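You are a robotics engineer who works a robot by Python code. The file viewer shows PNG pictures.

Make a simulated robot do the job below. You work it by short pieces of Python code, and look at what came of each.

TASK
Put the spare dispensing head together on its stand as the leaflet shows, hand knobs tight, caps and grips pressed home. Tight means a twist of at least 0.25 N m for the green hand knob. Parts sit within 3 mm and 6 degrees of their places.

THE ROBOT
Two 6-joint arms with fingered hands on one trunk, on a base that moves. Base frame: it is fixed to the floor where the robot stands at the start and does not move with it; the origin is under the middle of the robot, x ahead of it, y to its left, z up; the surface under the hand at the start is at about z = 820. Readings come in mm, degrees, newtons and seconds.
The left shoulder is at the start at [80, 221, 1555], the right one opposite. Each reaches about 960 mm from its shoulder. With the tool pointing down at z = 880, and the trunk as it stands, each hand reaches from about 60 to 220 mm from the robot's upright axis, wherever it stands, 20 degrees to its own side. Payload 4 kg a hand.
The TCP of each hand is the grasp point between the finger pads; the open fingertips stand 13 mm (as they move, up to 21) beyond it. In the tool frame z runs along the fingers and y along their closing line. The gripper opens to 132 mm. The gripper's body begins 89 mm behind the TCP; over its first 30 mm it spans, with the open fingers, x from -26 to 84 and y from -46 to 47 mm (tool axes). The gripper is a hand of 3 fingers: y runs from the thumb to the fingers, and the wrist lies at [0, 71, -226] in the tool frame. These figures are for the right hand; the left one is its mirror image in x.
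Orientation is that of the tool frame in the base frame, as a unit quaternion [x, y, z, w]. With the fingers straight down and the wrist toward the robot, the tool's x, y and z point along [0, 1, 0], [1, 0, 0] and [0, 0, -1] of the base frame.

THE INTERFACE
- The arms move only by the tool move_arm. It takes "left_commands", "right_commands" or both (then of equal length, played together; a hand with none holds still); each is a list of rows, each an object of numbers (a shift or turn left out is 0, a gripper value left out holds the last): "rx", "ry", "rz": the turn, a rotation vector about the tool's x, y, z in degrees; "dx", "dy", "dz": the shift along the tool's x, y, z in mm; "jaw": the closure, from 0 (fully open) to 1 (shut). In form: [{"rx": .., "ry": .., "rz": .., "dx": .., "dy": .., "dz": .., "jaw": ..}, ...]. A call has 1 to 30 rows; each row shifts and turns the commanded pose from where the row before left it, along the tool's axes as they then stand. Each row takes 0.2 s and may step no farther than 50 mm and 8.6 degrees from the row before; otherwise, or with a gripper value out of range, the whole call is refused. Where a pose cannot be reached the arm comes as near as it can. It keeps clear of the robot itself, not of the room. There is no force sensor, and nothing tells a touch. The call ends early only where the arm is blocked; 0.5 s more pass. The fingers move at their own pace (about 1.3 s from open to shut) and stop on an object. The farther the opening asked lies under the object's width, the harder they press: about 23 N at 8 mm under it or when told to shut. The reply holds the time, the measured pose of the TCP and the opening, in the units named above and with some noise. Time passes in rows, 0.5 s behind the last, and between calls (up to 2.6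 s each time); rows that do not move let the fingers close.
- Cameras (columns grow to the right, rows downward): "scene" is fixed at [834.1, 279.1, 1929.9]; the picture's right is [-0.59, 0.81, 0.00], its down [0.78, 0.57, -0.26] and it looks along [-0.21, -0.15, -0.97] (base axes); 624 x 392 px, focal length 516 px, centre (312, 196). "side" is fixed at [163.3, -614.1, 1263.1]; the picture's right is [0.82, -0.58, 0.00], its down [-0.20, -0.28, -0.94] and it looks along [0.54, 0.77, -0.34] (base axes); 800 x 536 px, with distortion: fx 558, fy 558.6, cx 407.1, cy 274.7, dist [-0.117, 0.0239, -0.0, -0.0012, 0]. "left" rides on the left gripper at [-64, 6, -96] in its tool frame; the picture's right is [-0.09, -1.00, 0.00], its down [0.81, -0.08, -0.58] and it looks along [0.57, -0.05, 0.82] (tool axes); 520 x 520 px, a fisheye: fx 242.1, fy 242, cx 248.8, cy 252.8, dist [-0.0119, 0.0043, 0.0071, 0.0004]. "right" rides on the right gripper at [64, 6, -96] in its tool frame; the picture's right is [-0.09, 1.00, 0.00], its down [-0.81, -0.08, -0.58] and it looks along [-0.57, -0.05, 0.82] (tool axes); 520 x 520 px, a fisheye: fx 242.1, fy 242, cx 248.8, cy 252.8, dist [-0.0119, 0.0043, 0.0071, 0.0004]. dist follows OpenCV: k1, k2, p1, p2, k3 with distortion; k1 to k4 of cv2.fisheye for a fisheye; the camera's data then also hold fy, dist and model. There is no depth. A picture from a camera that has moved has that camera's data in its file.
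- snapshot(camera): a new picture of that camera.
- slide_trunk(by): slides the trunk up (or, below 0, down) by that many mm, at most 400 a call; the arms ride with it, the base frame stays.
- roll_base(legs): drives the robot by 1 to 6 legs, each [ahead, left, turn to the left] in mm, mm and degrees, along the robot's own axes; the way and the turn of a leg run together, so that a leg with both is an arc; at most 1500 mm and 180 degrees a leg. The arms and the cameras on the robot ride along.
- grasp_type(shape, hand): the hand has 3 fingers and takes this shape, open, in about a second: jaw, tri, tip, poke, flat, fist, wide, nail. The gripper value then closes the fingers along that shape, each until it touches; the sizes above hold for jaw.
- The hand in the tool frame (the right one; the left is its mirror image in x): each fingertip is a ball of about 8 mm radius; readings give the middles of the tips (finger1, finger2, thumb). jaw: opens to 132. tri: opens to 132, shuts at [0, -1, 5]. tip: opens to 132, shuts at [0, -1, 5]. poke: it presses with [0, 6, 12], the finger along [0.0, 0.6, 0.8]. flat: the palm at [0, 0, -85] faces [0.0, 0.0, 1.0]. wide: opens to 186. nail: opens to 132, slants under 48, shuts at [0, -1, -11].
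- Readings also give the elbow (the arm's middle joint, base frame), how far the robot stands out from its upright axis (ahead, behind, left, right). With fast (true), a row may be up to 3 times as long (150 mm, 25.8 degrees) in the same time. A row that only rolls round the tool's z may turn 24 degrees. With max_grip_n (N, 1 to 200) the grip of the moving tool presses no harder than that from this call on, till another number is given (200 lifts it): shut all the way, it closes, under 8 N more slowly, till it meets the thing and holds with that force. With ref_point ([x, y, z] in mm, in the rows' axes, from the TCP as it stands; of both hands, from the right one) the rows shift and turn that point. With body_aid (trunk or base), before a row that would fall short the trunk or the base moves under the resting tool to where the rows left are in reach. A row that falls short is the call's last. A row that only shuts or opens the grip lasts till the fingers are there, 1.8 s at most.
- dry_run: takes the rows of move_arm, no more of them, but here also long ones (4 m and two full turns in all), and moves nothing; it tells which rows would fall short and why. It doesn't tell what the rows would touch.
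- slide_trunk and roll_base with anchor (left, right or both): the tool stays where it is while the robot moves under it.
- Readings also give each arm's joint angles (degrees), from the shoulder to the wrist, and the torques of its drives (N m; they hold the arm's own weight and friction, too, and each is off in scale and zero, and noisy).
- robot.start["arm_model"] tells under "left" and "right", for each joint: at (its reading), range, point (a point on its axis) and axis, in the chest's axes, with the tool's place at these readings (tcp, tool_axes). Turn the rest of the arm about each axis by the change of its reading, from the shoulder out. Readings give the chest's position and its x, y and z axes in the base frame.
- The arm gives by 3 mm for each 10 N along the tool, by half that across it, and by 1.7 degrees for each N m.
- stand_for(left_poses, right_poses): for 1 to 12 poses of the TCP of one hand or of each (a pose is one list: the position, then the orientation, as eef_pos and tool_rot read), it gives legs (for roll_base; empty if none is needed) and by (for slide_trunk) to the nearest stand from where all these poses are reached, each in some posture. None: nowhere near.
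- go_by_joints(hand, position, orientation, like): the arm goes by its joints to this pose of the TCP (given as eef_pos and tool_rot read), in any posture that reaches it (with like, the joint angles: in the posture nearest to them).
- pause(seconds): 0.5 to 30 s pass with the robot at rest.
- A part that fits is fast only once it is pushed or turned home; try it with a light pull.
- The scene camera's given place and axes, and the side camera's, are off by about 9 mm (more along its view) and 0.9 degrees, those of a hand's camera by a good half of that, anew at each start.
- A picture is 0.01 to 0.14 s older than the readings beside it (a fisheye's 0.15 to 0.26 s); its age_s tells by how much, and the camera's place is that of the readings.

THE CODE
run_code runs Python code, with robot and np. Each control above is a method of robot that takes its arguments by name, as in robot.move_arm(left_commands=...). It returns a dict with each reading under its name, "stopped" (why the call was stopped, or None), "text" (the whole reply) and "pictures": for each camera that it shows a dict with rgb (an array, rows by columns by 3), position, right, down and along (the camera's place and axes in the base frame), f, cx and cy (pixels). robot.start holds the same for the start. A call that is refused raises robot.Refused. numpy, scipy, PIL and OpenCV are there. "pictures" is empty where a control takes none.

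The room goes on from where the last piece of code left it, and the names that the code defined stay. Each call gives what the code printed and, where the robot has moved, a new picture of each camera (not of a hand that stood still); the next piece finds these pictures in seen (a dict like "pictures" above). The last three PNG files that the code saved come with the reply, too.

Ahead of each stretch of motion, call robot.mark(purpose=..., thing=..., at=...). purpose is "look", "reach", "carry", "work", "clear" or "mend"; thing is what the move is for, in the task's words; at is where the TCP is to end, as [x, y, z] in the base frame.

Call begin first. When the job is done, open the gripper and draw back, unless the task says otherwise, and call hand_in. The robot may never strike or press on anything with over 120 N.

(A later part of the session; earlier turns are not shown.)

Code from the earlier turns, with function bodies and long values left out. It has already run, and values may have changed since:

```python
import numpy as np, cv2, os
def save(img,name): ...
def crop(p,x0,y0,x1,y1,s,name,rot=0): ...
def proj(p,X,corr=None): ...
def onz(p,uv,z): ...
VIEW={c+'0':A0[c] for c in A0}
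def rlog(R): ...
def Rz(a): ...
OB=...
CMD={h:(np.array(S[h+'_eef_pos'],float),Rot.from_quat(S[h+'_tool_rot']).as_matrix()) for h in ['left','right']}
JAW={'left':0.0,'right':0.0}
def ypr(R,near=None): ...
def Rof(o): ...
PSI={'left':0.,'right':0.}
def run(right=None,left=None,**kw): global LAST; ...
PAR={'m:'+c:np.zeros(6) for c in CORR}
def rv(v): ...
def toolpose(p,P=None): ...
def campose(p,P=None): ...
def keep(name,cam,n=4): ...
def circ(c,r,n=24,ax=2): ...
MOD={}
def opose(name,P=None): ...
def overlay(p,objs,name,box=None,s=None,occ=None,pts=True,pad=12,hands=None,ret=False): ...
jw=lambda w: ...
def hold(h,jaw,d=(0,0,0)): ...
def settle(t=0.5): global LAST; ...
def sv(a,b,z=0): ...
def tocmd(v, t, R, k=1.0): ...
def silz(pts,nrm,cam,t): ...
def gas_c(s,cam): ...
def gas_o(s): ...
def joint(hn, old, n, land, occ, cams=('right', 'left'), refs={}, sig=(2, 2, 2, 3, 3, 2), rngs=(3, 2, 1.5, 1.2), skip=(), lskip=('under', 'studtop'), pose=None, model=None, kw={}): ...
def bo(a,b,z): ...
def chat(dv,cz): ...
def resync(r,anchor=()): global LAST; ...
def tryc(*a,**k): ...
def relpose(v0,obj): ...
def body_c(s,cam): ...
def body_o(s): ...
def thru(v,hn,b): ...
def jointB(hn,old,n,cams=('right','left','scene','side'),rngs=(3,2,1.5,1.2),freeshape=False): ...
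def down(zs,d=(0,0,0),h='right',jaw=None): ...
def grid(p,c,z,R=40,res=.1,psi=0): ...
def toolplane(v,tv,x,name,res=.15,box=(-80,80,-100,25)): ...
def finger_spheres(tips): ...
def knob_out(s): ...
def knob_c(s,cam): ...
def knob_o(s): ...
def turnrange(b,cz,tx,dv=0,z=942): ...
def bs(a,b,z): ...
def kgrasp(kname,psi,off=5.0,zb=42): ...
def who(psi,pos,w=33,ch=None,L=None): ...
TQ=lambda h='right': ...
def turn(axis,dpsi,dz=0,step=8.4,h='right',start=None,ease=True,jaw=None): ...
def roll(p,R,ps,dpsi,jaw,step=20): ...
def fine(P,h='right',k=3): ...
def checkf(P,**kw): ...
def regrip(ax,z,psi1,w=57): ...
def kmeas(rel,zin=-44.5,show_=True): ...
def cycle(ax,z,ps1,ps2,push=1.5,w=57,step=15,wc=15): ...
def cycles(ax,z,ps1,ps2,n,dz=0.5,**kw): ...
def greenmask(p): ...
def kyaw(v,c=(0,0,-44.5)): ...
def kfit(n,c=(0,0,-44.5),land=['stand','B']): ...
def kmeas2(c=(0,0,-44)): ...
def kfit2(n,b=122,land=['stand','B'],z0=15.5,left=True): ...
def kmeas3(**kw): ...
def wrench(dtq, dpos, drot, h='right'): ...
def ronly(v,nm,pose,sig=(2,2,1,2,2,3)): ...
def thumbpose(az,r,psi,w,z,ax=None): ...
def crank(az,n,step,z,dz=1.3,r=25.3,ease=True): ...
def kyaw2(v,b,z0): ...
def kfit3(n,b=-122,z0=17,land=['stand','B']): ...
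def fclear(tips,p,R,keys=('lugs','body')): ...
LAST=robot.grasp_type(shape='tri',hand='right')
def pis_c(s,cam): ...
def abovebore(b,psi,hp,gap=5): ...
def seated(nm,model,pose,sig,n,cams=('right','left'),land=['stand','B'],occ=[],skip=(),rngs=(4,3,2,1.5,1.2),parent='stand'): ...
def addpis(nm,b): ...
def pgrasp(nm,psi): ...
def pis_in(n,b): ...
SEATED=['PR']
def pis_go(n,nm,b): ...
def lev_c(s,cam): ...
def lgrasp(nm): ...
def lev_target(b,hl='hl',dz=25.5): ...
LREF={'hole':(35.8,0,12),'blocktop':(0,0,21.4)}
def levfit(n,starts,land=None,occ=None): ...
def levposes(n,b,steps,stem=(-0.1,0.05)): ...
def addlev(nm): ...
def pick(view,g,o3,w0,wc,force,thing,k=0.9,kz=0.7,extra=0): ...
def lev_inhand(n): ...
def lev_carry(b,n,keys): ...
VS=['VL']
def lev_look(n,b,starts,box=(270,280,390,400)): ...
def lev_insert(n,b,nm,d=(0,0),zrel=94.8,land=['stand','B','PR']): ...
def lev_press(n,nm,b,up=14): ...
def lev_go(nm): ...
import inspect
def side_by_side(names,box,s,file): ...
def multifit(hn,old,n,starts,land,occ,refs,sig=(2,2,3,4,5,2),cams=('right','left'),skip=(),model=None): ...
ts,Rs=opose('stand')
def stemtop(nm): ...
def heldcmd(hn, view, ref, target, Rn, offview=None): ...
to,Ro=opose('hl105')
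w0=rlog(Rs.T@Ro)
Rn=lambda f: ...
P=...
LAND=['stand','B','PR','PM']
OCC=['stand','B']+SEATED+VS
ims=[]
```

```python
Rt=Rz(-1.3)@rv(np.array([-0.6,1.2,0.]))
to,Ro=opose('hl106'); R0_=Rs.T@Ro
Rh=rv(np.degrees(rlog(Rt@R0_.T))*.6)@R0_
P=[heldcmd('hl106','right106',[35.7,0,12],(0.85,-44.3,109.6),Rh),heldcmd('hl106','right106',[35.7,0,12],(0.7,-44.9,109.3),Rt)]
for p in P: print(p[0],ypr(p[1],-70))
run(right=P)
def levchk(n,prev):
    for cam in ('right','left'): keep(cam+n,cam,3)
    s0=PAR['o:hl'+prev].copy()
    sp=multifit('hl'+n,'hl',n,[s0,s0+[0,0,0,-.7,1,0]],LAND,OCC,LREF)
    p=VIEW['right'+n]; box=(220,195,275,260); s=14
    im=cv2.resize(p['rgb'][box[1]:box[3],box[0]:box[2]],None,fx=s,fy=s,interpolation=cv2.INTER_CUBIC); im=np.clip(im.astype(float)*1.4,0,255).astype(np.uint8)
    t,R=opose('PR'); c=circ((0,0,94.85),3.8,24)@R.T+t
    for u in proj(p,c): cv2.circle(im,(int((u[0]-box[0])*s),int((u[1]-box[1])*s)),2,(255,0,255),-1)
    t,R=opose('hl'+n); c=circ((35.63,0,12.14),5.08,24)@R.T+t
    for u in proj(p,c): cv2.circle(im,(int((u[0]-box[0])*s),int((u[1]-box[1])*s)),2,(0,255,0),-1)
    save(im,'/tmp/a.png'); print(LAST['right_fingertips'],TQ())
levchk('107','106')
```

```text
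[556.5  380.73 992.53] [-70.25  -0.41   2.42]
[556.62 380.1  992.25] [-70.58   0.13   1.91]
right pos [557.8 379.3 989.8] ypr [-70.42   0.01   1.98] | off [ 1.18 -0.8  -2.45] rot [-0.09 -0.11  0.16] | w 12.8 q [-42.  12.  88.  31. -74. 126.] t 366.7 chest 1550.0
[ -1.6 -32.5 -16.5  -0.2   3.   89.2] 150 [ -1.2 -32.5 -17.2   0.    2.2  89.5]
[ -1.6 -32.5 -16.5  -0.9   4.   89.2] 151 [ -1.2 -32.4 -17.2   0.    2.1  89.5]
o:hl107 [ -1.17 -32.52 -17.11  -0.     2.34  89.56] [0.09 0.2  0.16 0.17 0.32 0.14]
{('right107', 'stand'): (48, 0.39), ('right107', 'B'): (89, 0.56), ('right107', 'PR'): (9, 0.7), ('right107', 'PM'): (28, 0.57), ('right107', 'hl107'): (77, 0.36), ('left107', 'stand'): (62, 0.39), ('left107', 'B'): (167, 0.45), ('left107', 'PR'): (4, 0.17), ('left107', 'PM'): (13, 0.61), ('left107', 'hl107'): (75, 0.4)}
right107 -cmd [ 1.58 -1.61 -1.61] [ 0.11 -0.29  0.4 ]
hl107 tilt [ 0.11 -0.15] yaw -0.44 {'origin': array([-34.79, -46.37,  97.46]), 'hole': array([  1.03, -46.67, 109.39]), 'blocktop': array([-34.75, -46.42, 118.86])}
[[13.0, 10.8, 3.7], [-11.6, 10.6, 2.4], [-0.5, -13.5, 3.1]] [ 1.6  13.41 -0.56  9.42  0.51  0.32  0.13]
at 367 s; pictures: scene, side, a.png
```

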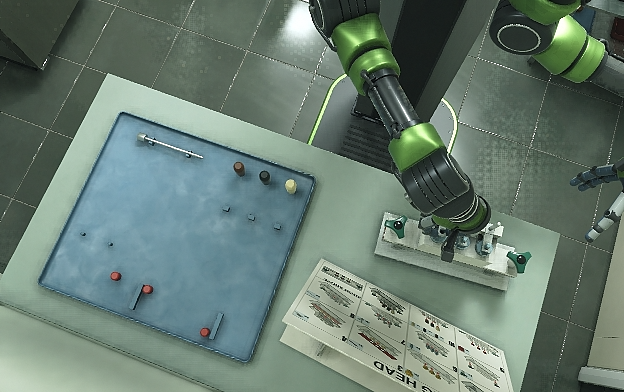

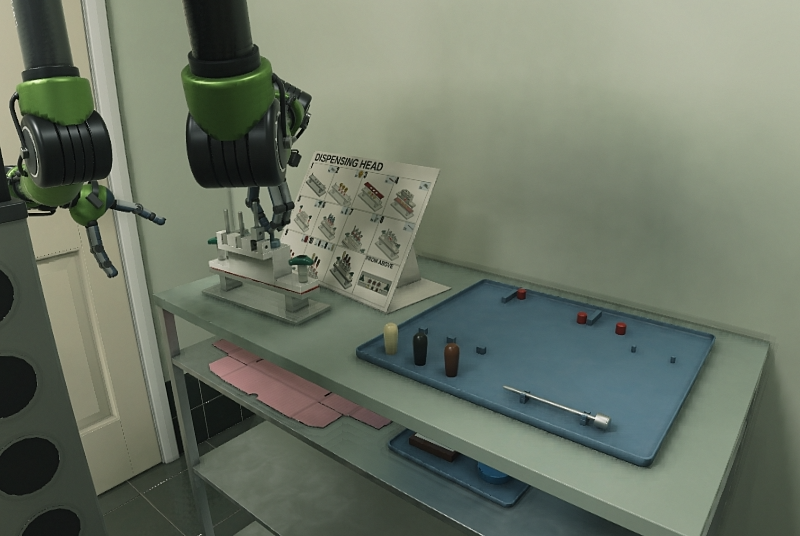

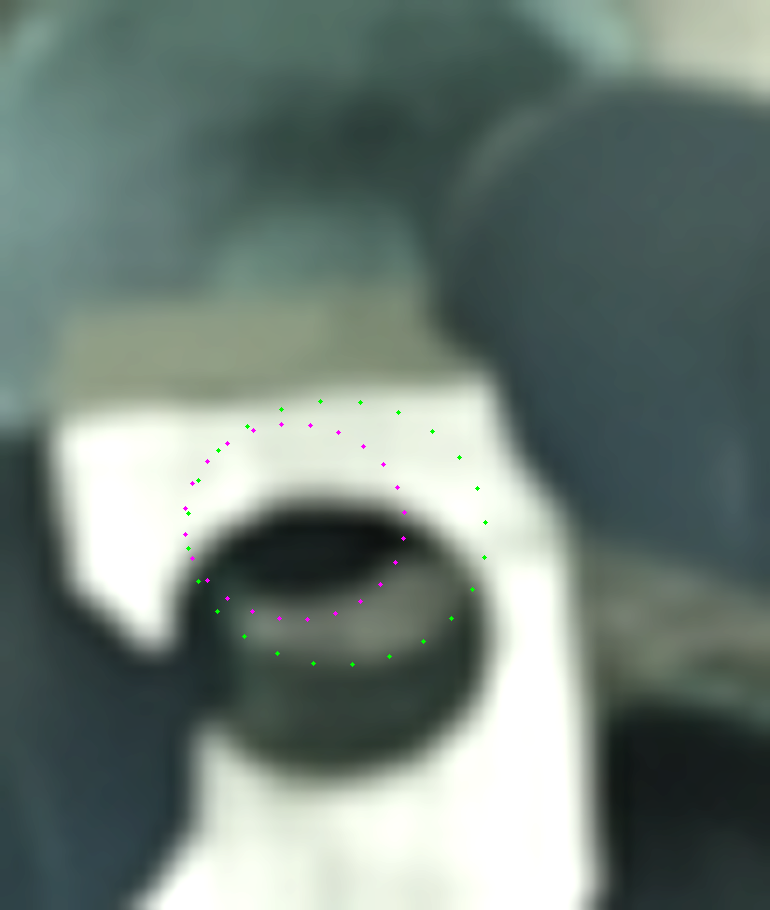

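```python
p0,R=CMD['right']; j=JAW['right']; ps=PSI['right']
run(right=[(p0+sv(0.25,2.0,0)+[0,0,-0.7],R,j,ps)])
levchk('108','107')
```

```text
right pos [556.5 382.9 989.7] ypr [-70.19   0.02   1.87] | off [ 0.32  0.84 -1.85] rot [-0.11  0.    0.39] | w 12.8 q [-42.  12.  88.  31. -74. 126.] t 367.2 chest 1550.0
[ -1.2 -32.5 -17.1  -0.    2.3  89.6] 151 [ -1.2 -32.7 -17.3  -0.    2.1  89.6]
[ -1.2 -32.5 -17.1  -0.7   3.3  89.6] 148 [ -1.2 -32.6 -17.2  -0.    2.2  89.6]
o:hl108 [ -1.16 -32.59 -17.     0.02   2.48  89.59] [0.08 0.2  0.15 0.14 0.32 0.14]
{('right108', 'stand'): (48, 0.43), ('right108', 'B'): (97, 0.58), ('right108', 'PR'): (15, 0.59), ('right108', 'PM'): (28, 0.52), ('right108', 'hl108'): (74, 0.39), ('left108', 'stand'): (64, 0.42), ('left108', 'B'): (170, 0.47), ('left108', 'PR'): (5, 0.21), ('left108', 'PM'): (14, 0.73), ('left108', 'hl108'): (75, 0.36)}
right108 -cmd [ 1.49 -2.31 -0.8 ] [-0.08 -0.14  0.33]
hl108 tilt [ 0.47 -0.03] yaw -0.48 {'origin': array([-35.  , -45.01,  97.79]), 'hole': array([  0.9 , -45.32, 109.5 ]), 'blocktop': array([-34.83, -45.02, 119.19])}
[[13.0, 10.8, 3.7], [-11.6, 10.6, 2.4], [-0.5, -13.5, 3.1]] [ 1.36 13.76  0.02  9.63  0.31  0.5   0.16]
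at 367 s; pictures: scene, side, a.png
```

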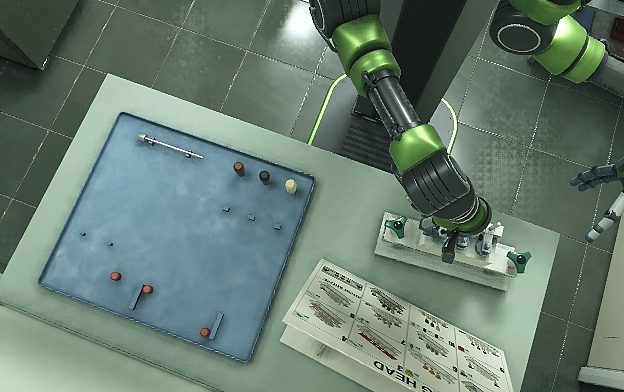

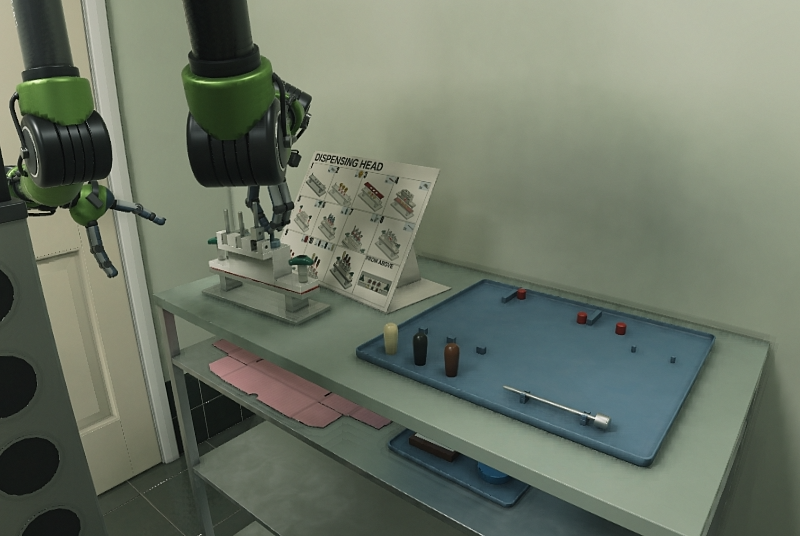

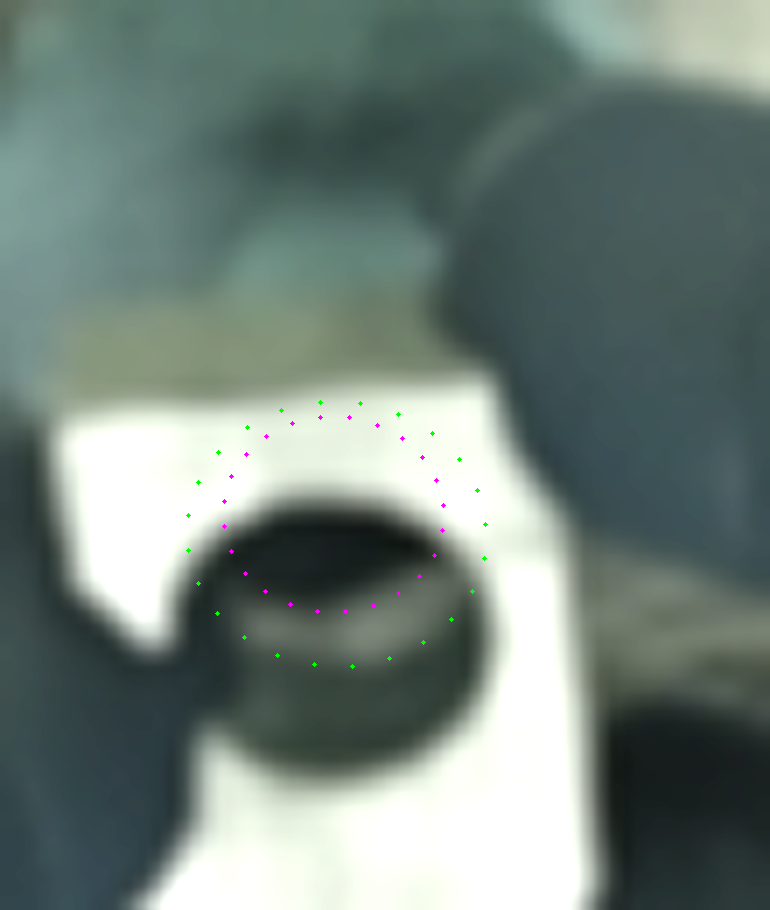

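```python
p0,R=CMD['right']
robot.mark(purpose='carry',thing='lever',at=[float(x) for x in p0+[0,0,-17]])
run(right=[(p0+sv(0.0,0.35,0)+[0,0,-1.0],R,j,ps),(p0+sv(0.0,0.35,0)+[0,0,-2.0],R,j,ps)])
levchk('109','108')
```

```text
right pos [556.  382.7 986.5] ypr [-70.19   0.02   1.87] | off [-0.06  0.31 -3.05] rot [-0.11  0.    0.39] | w 12.3 q [-42.  12.  88.  31. -74. 126.] t 368.0 chest 1550.1
[ -1.2 -32.6 -17.    0.    2.5  89.6] 147 [ -1.2 -32.6 -17.3  -0.1   2.2  89.6]
[ -1.2 -32.6 -17.   -0.7   3.5  89.6] 148 [ -1.2 -32.6 -17.3  -0.1   2.2  89.6]
o:hl109 [ -1.21 -32.62 -17.26  -0.01   2.16  89.58] [0.07 0.2  0.15 0.14 0.31 0.15]
{('right109', 'stand'): (47, 0.35), ('right109', 'B'): (84, 0.49), ('right109', 'PR'): (10, 0.78), ('right109', 'PM'): (23, 0.74), ('right109', 'hl109'): (74, 0.33), ('left109', 'stand'): (64, 0.44), ('left109', 'B'): (164, 0.46), ('left109', 'PR'): (4, 0.21), ('left109', 'PM'): (13, 0.63), ('left109', 'hl109'): (74, 0.35)}
right109 -cmd [ 1.68 -0.18 -0.71] [-0.18  0.02  0.46]
hl109 tilt [0.33 0.03] yaw -0.36 {'origin': array([-34.18, -42.76,  95.72]), 'hole': array([  1.69, -42.98, 107.52]), 'blocktop': array([-34.06, -42.75, 117.12])}
[[13.0, 10.8, 3.7], [-11.6, 10.6, 2.4], [0.3, -10.7, 3.1]] [ 1.17 12.62 -0.2   9.94  0.43  0.41  0.21]
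at 368 s; pictures: scene, side, a.png
```

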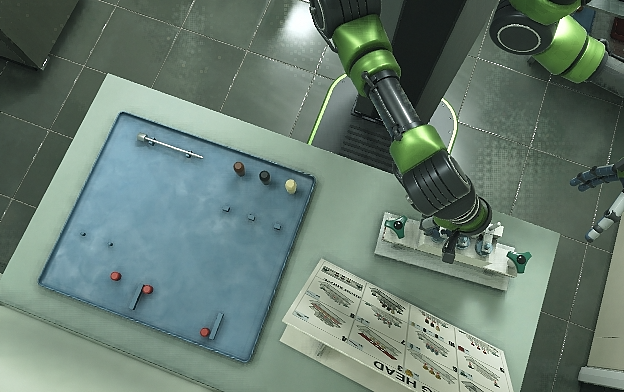

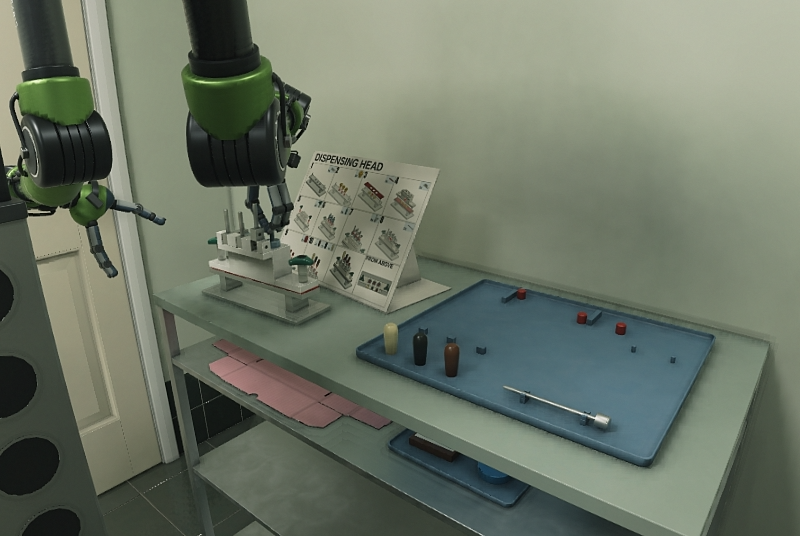

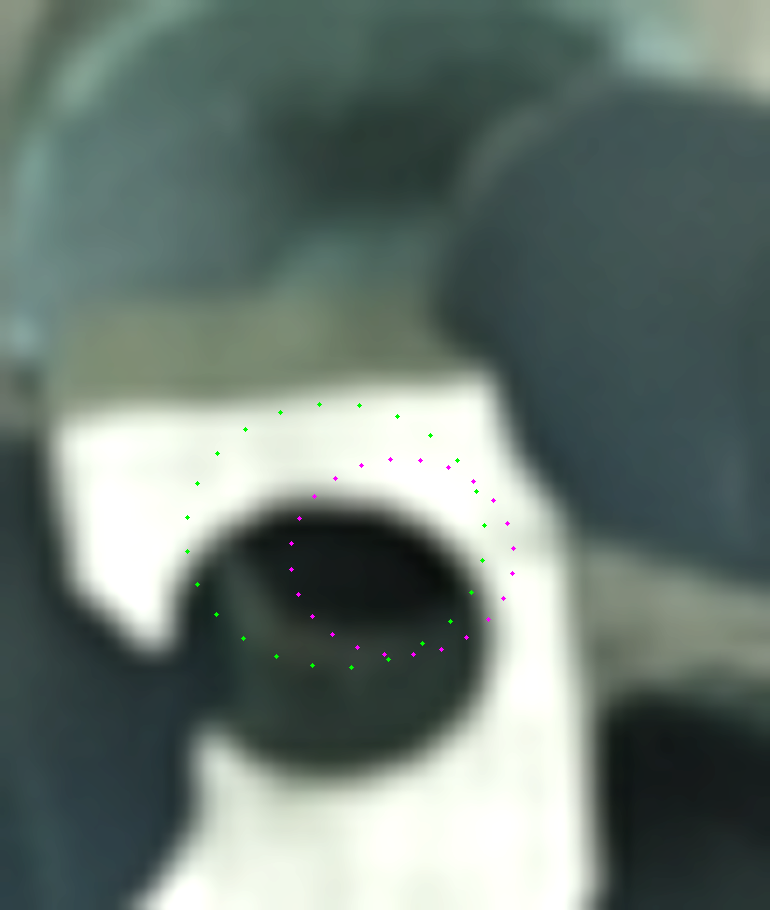

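```python
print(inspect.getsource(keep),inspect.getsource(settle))
levchk('110','109')
```

```text
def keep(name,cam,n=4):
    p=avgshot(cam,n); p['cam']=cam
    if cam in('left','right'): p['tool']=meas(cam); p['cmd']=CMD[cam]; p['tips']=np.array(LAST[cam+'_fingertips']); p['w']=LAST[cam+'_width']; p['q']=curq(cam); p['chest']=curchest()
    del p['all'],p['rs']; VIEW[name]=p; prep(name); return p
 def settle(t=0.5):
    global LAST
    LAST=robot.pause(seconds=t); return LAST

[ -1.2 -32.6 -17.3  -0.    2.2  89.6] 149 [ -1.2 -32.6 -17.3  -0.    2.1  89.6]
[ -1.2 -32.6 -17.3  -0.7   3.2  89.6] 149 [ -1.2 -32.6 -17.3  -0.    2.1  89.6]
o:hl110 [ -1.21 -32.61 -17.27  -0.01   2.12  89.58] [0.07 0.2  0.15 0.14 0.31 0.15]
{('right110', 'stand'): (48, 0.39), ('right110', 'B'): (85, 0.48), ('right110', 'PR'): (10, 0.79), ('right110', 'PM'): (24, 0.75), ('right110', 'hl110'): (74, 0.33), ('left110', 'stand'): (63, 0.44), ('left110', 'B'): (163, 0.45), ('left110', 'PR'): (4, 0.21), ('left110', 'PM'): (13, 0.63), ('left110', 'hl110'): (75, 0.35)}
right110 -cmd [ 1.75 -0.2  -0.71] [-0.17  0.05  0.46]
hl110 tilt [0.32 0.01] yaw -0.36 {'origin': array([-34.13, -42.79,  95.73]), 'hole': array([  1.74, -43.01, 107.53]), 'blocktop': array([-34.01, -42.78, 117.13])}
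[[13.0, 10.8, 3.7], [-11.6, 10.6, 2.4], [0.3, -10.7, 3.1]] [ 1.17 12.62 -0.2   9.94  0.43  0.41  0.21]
at 368 s; pictures: a.png
```

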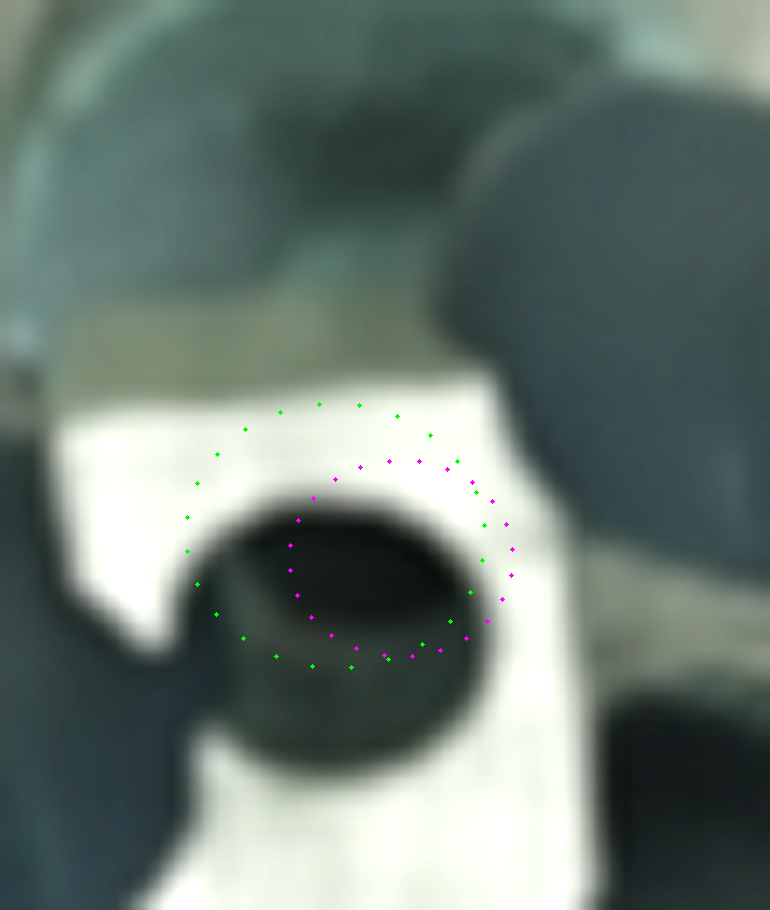

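```python
settle(); levchk('110','109'); print(LAST['right_eef_pos'])
```

```text
[ -1.2 -32.6 -17.3  -0.    2.2  89.6] 138 [ -0.3 -32.2 -17.1  -0.2   1.4  89.8]
[ -1.2 -32.6 -17.3  -0.7   3.2  89.6] 143 [ -0.2 -31.9 -16.9  -0.6   1.3  89.7]
o:hl110 [ -0.32 -31.73 -16.67  -0.15   1.2   89.75] [0.09 0.21 0.16 0.18 0.32 0.15]
{('right110', 'stand'): (46, 0.4), ('right110', 'B'): (99, 0.6), ('right110', 'PR'): (15, 0.66), ('right110', 'PM'): (37, 0.55), ('right110', 'hl110'): (65, 0.39), ('left110', 'stand'): (66, 0.45), ('left110', 'B'): (164, 0.48), ('left110', 'PR'): (4, 0.28), ('left110', 'PM'): (13, 0.67), ('left110', 'hl110'): (74, 0.39)}
right110 -cmd [ 0.3  -1.23 -1.37] [ 0.06 -0.14  0.26]
hl110 tilt [-0.85  0.01] yaw -0.39 {'origin': array([-34.9 , -44.  ,  95.57]), 'hole': array([  0.72, -44.24, 108.1 ]), 'blocktop': array([-35.22, -44.  , 116.96])}
[[13.0, 10.8, 3.7], [-11.6, 10.6, 2.4], [0.3, -10.7, 3.1]] [ 2.24 12.84 -0.65  9.55  0.45  0.41  0.18]
[555.8, 382.6, 986.4]
at 368 s; pictures: scene, side, a.png
```

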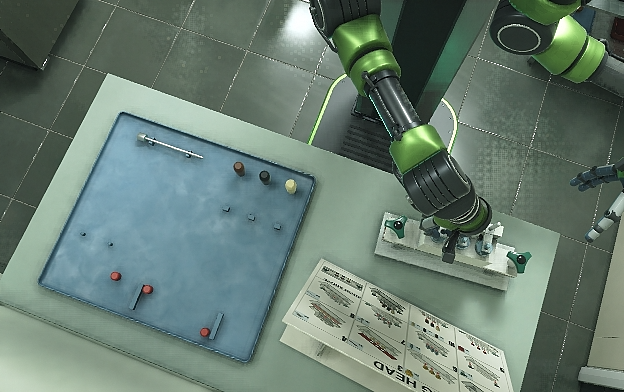

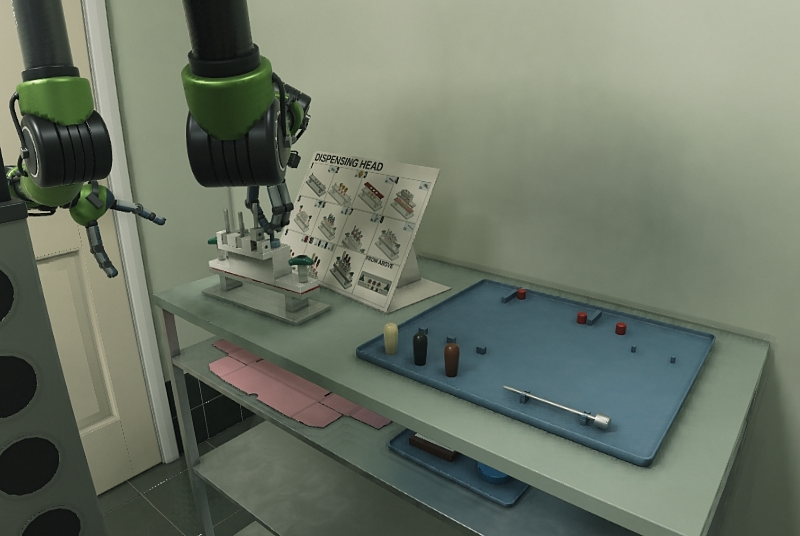

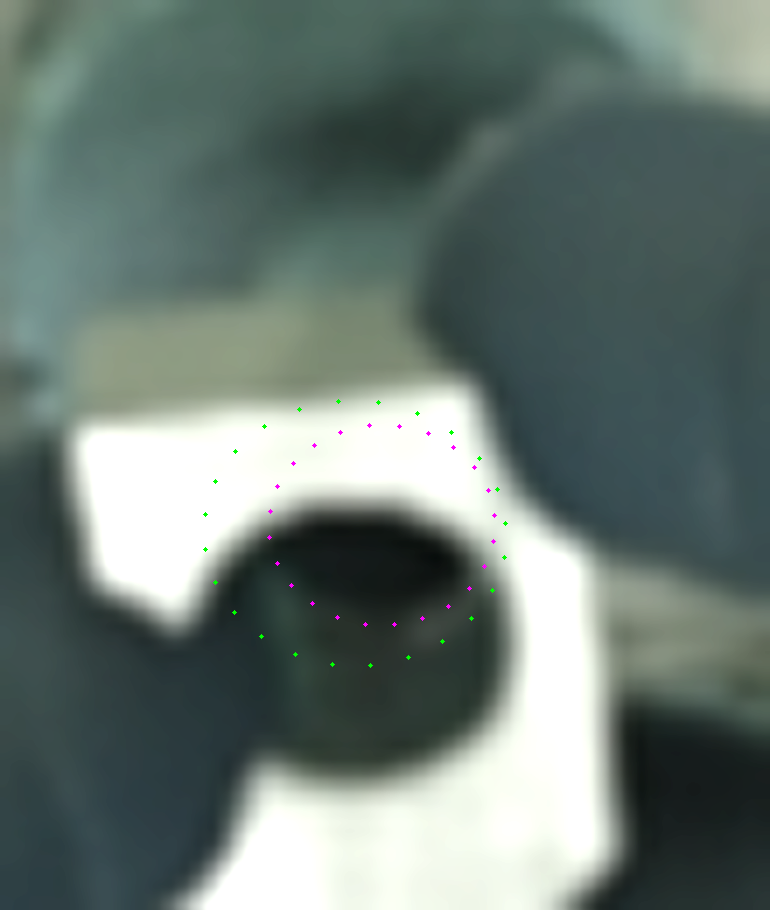

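```python
p0,R=CMD['right']; a=TQ()
run(right=[(p0+sv(0.25*s,-0.25*s,0)+[0,0,-z],R,j,ps) for s,z in ((.7,.7),(1,1.6),(1,2.8),(.6,4.2),(.2,5.8))])
print(TQ()-a); levchk('111','110')
```

```text
right pos [557.3 383.9 982.4] ypr [-70.42  -0.11   1.96] | off [ 1.17  1.54 -1.35] rot [-0.2  -0.13  0.16] | w 10.7 q [-42.  12.  87.  31. -73. 125.] t 369.7 chest 1550.0
[-0.69  1.34 -0.2   0.25 -0.03  0.08 -0.08]
[ -0.3 -31.7 -16.7  -0.2   1.2  89.7] 116 [  0.2 -31.7 -19.4   0.5  -1.4  90.4]
[ -0.3 -31.7 -16.7  -0.9   2.2  89.7] 118 [  0.7 -31.4 -19.7  -1.4  -2.   90.3]
o:hl111 [  0.63 -31.1  -19.68  -1.17  -2.52  90.25] [0.11 0.31 0.21 0.24 0.44 0.17]
{('right111', 'stand'): (46, 0.32), ('right111', 'B'): (83, 0.47), ('right111', 'PR'): (9, 0.83), ('right111', 'PM'): (26, 0.62), ('right111', 'hl111'): (53, 0.48), ('left111', 'stand'): (63, 0.44), ('left111', 'B'): (164, 0.49), ('left111', 'PR'): (2, 0.51), ('left111', 'PM'): (10, 0.57), ('left111', 'hl111'): (63, 0.44)}
right111 -cmd [ 1.51 -1.03  0.14] [-0.07  0.11  0.32]
hl111 tilt [-4.3   1.07] yaw 0.20 {'origin': array([-33.  , -45.26,  88.43]), 'hole': array([  1.8 , -44.92, 103.08]), 'blocktop': array([-34.61, -44.87, 109.77])}
[[13.0, 10.8, 3.7], [-11.8, 11.1, 3.7], [0.3, -10.7, 3.1]] [ 1.55 14.18 -0.85  9.8   0.42  0.49  0.1 ]
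at 370 s; pictures: scene, right, side, a.png
```

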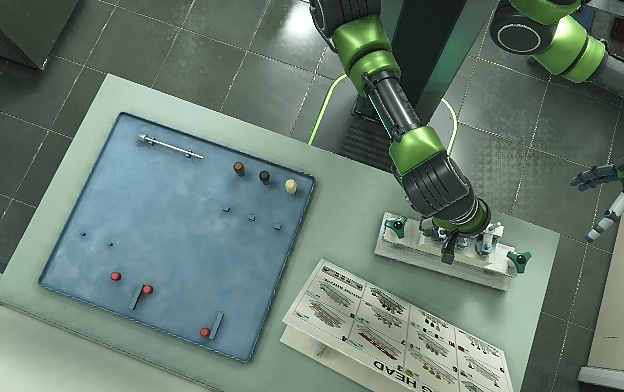

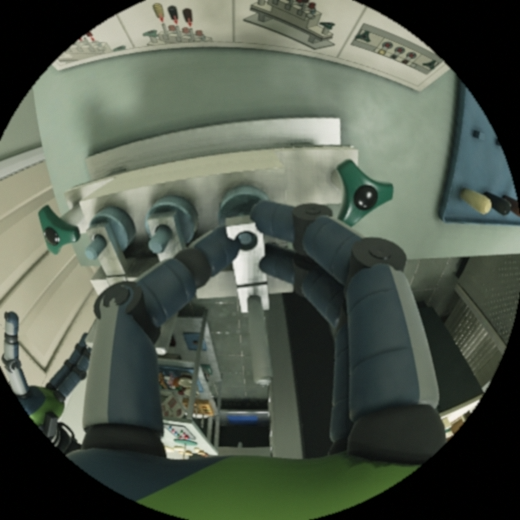

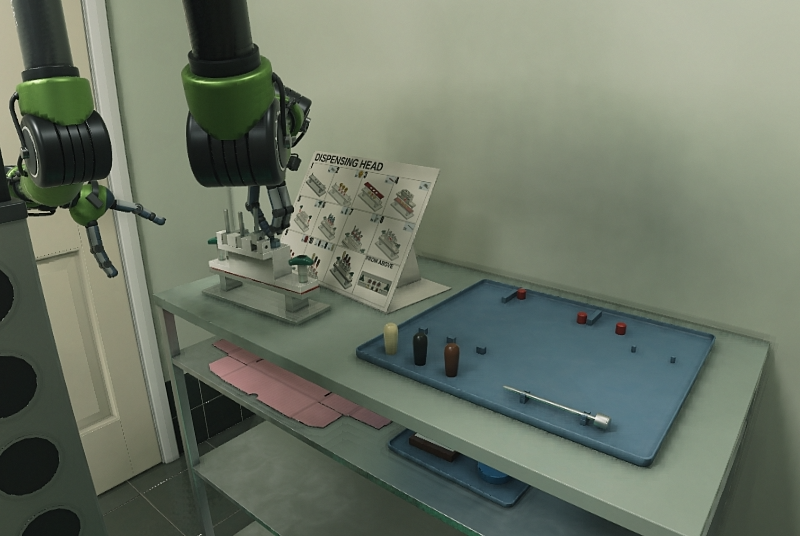

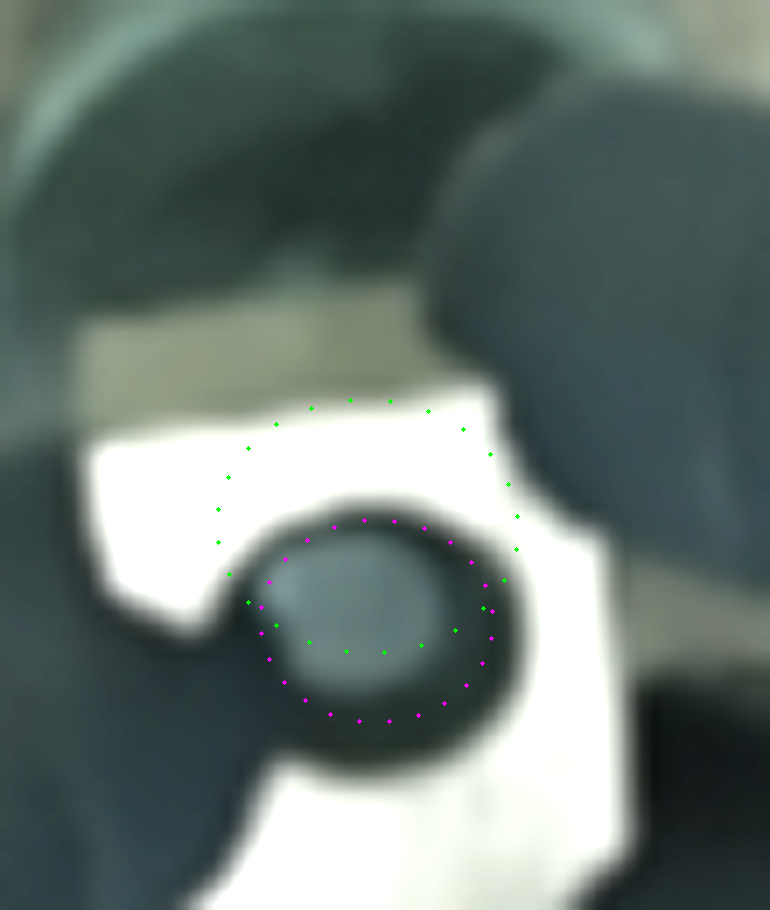

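```python
to,Ro=opose('hl111'); R0_=Rs.T@Ro; Rt=Rz(0)@rv(np.array([-0.5,-1.0,0.]))
Rf=lambda f: rv(np.degrees(rlog(Rt@R0_.T))*f)@R0_
P=[heldcmd('hl111','right111',[35.7,0,12],tg,Rf(f)) for tg,f in (((1.3,-44.7,100.3),.35),((0.8,-44.4,97),.7),((0.4,-44.3,94),1),((0.3,-44.3,92.6),1))]
for p in P: print(p[0],ypr(p[1],-70))
t,R=toolpose(VIEW['right111']); off=t-CMD['right'][0]
print(fclear([[12.5,19.5,4.6],[-12.3,19.5,4.6],[0,-19.5,3.5]],P[-1][0]+off,P[-1][1],[k for k in OB if k in('lugs','PL','PM','PR','PLs','PMs','PRs','VL','VM')]))
a=TQ(); run(right=P); print(TQ()-a)
robot.mark(purpose='clear',thing='lever',at=[float(x) for x in CMD['right'][0]])
run(right=hold('right',jw(24))); settle()
for cam in ('right','left'): keep(cam+'112',cam)
seated('VR','lever',[-35.5,-43.9,73.8,0,0,0],(1.5,.6,3,1,3,1),'112',land=['stand','B','PR'],occ=['PM','PL']+VS,skip=('bot',))
overlay(VIEW['right112'],['VR','B'],'/tmp/c.png',box=(180,170,330,400),occ=['B','VR']+SEATED+VS)
overlay(VIEW['left112'],VS+['VR','B'],'/tmp/a.png',box=(260,280,380,400),hands=[VIEW['left112'],VIEW['right112']],occ=['B','VR']+SEATED+VS)
```

```text
[555.8  382.46 981.06] [-70.64   0.32   0.75]
[555.35 382.6  977.84] [-70.7    0.51  -0.41]
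[555.04 382.58 974.91] [-70.75   0.67  -1.4 ]
[554.95 382.55 973.51] [-70.75   0.67  -1.4 ]
{'lugs': 1.5, 'PR': 1.8, 'PRs': 6.9, 'PM': 5.5, 'PMs': 5.0, 'PL': 44.6, 'PLs': 42.8, 'VL': 46.7, 'VM': 7.9}
right pos [556.6 382.8 973.1] ypr [-70.3    0.53  -1.07] | off [ 1.65  0.25 -0.41] rot [-0.02 -0.35  0.45] | w 10.7 q [-41.  14.  83.  34. -74. 124.] t 370.9 chest 1550.1
[-1.39 -2.08  0.57 -0.52  0.2  -0.01  0.12]
right pos [556.2 383.9 973.6] ypr [-70.3    0.67  -1.16] | off [1.25 1.35 0.09] rot [ 0.07 -0.22  0.45] | w 24.0 q [-41.  14.  83.  34. -73. 124.] t 372.6 chest 1550.0
o:VR [-35.28 -43.19  73.45   0.07   0.47   0.22] [0.26 0.09 0.18 0.17 0.36 0.14]
{('right112', 'VR'): (84, 0.34), ('left112', 'VR'): (46, 0.43)}
/tmp/c.png right112 box [180, 170, 330, 400] s 4
/tmp/a.png left112 box [260, 280, 380, 400] s 9
at 373 s; pictures: scene, right, side, c.png, a.png
```

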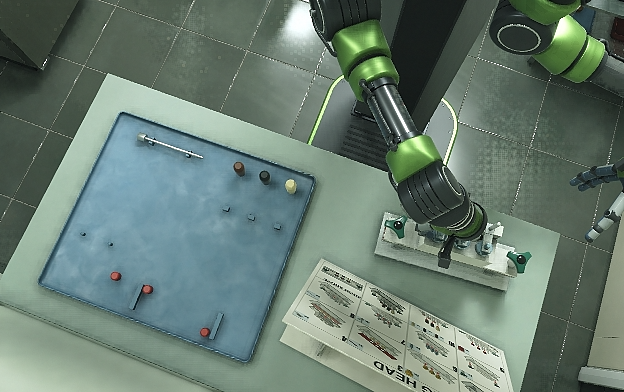

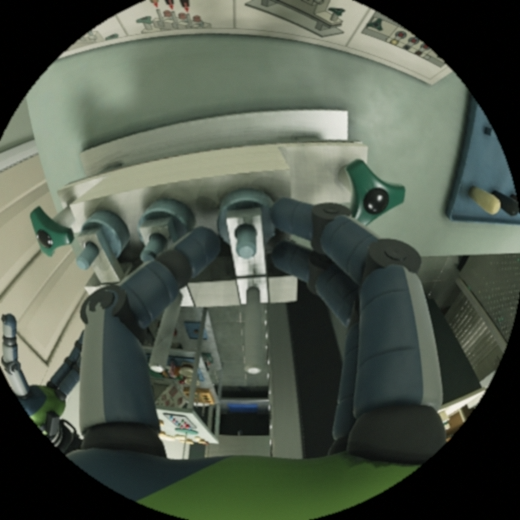

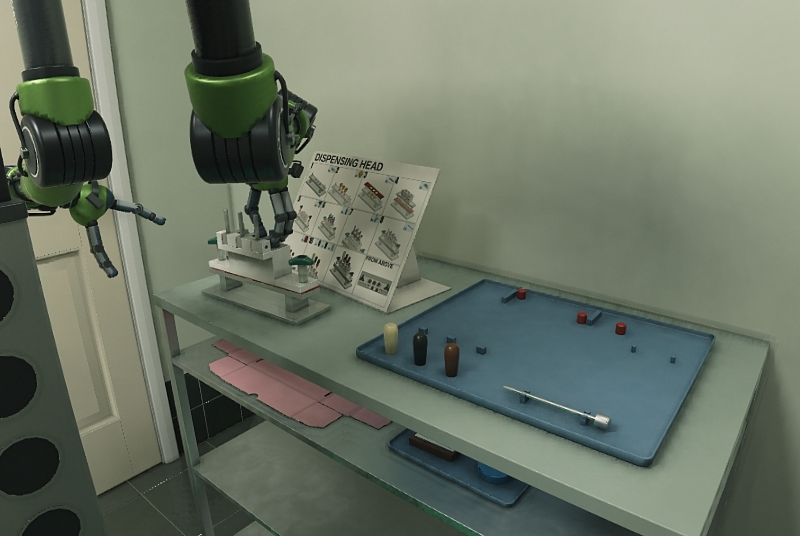

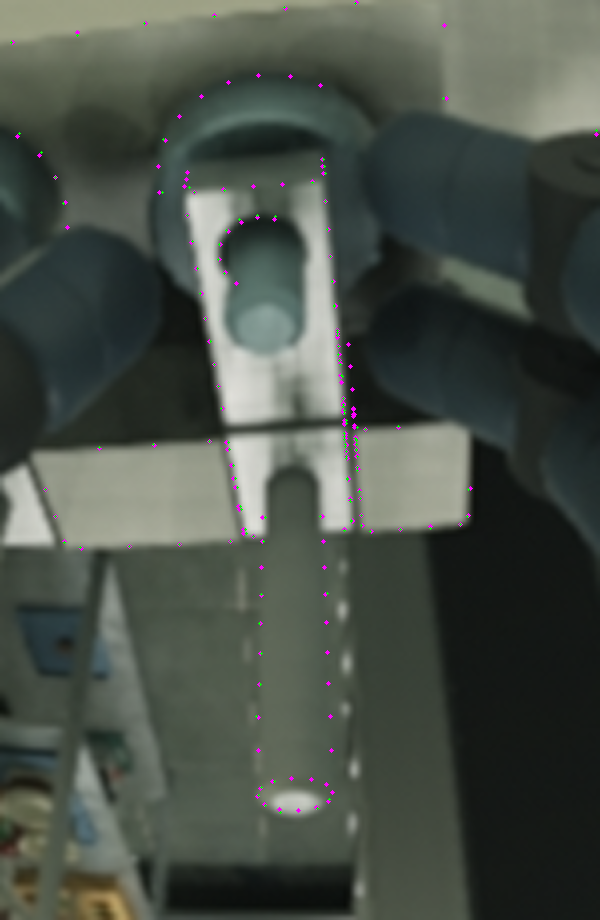

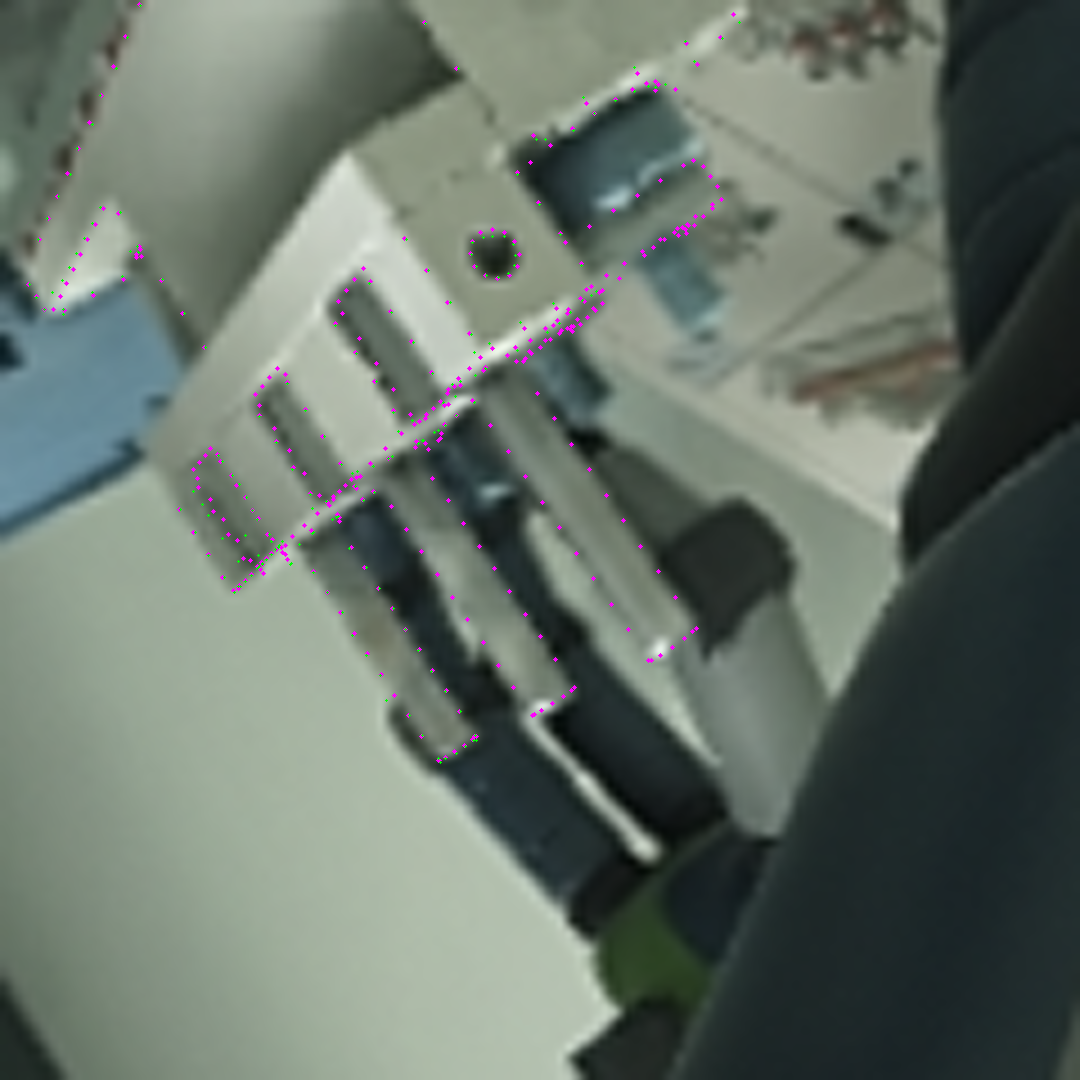

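```python
VS.append('VR'); addlev('VR')
for nm in ('VL','VM'):
    seated(nm,'lever',PAR['o:'+nm].copy(),(1.5,.6,3,1,3,1),'112',land=['stand','B','PR'],occ=['PM','PL']+[v for v in VS if v!=nm],skip=('bot',)); addlev(nm)
keep('side112','side',6); keep('scene112','scene',6)
print(OB['pin'])
pc=np.array([709,-196,835.])
ims=[]
for v in ('side112','scene112','right87','right88','right93','right101'):
    p=VIEW[v]; uv=proj(p,np.array([[687,-124.4,835.5],[732,-268.6,835.5]])); print(v,uv.round(0),campose(p)[0].round(0))
crop(VIEW['side112'],490,370,630,445,9,'/tmp/a.png'); crop(VIEW['scene112'],125,120,215,175,12,'/tmp/b.png')
```

```text
o:VL [-34.68  44.23  73.83   0.27   0.82   2.04] [0.22 0.31 0.19 0.44 0.33 0.43]
{('right112', 'VL'): (44, 0.45), ('left112', 'VL'): (68, 0.47)}
o:VM [-36.05   0.82  73.27   1.57   2.1    0.86] [0.22 0.28 0.21 0.38 0.33 0.29]
{('right112', 'VM'): (33, 0.36), ('left112', 'VM'): (61, 0.56)}
('b', array([ 710.7, -201.5,  836. ]), array([[ 0.96, -0.28,  0.  ],
       [ 0.28,  0.96,  0.  ],
       [ 0.  ,  0.  ,  1.  ]]), array([ 9, 80, 11]))
side112 [[503. 387.]
 [604. 422.]] [ 170. -612. 1261.]
scene112 [[204. 158.]
 [141. 138.]] [ 845.  286. 1932.]
right87 [[354. 300.]
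 [465. 278.]] [820.   0. 980.]
right88 [[371. 334.]
 [488. 302.]] [820.   1. 939.]
right93 [[410. 301.]
 [496. 279.]] [798.  56. 981.]
right101 [[450. 293.]
 [517. 273.]] [781. 114. 981.]
at 373 s; pictures: a.png, b.png
```

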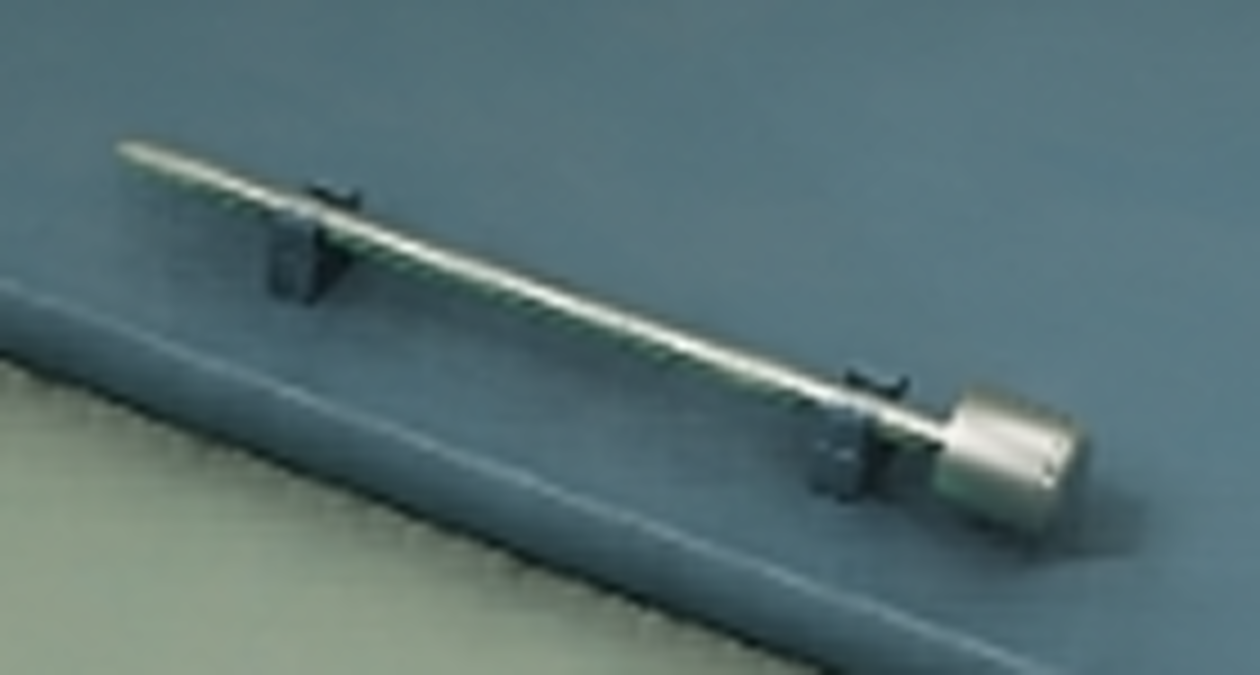

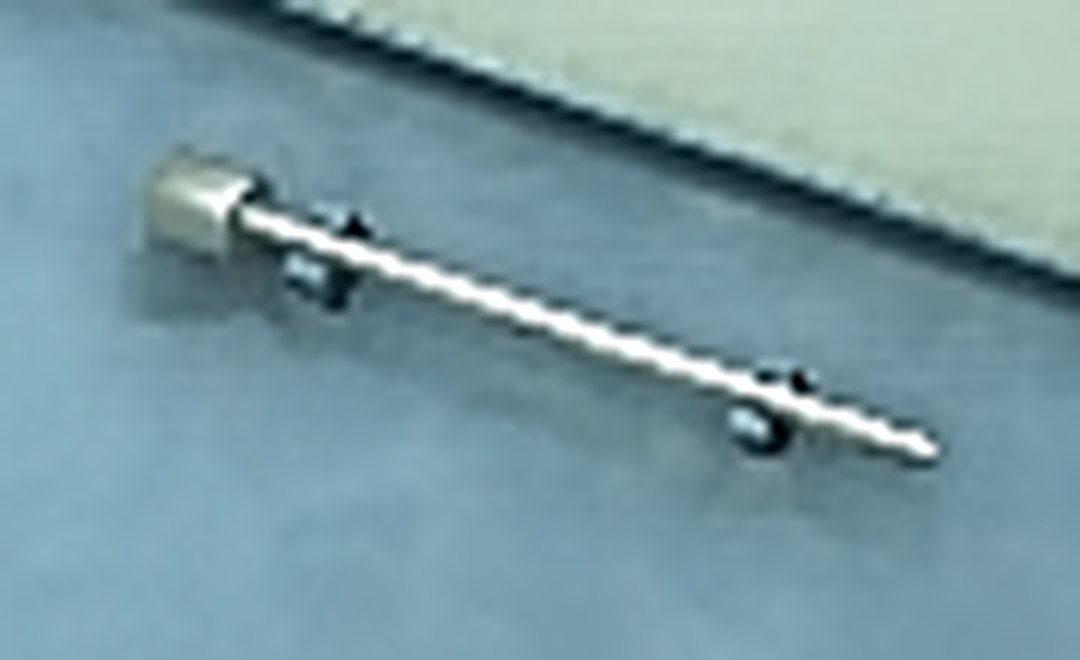

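```python
crop(VIEW['right87'],335,255,495,325,8,'/tmp/a.png'); crop(VIEW['right88'],355,275,515,355,8,'/tmp/b.png')
```

```text
at 373 s; pictures: a.png, b.png
```

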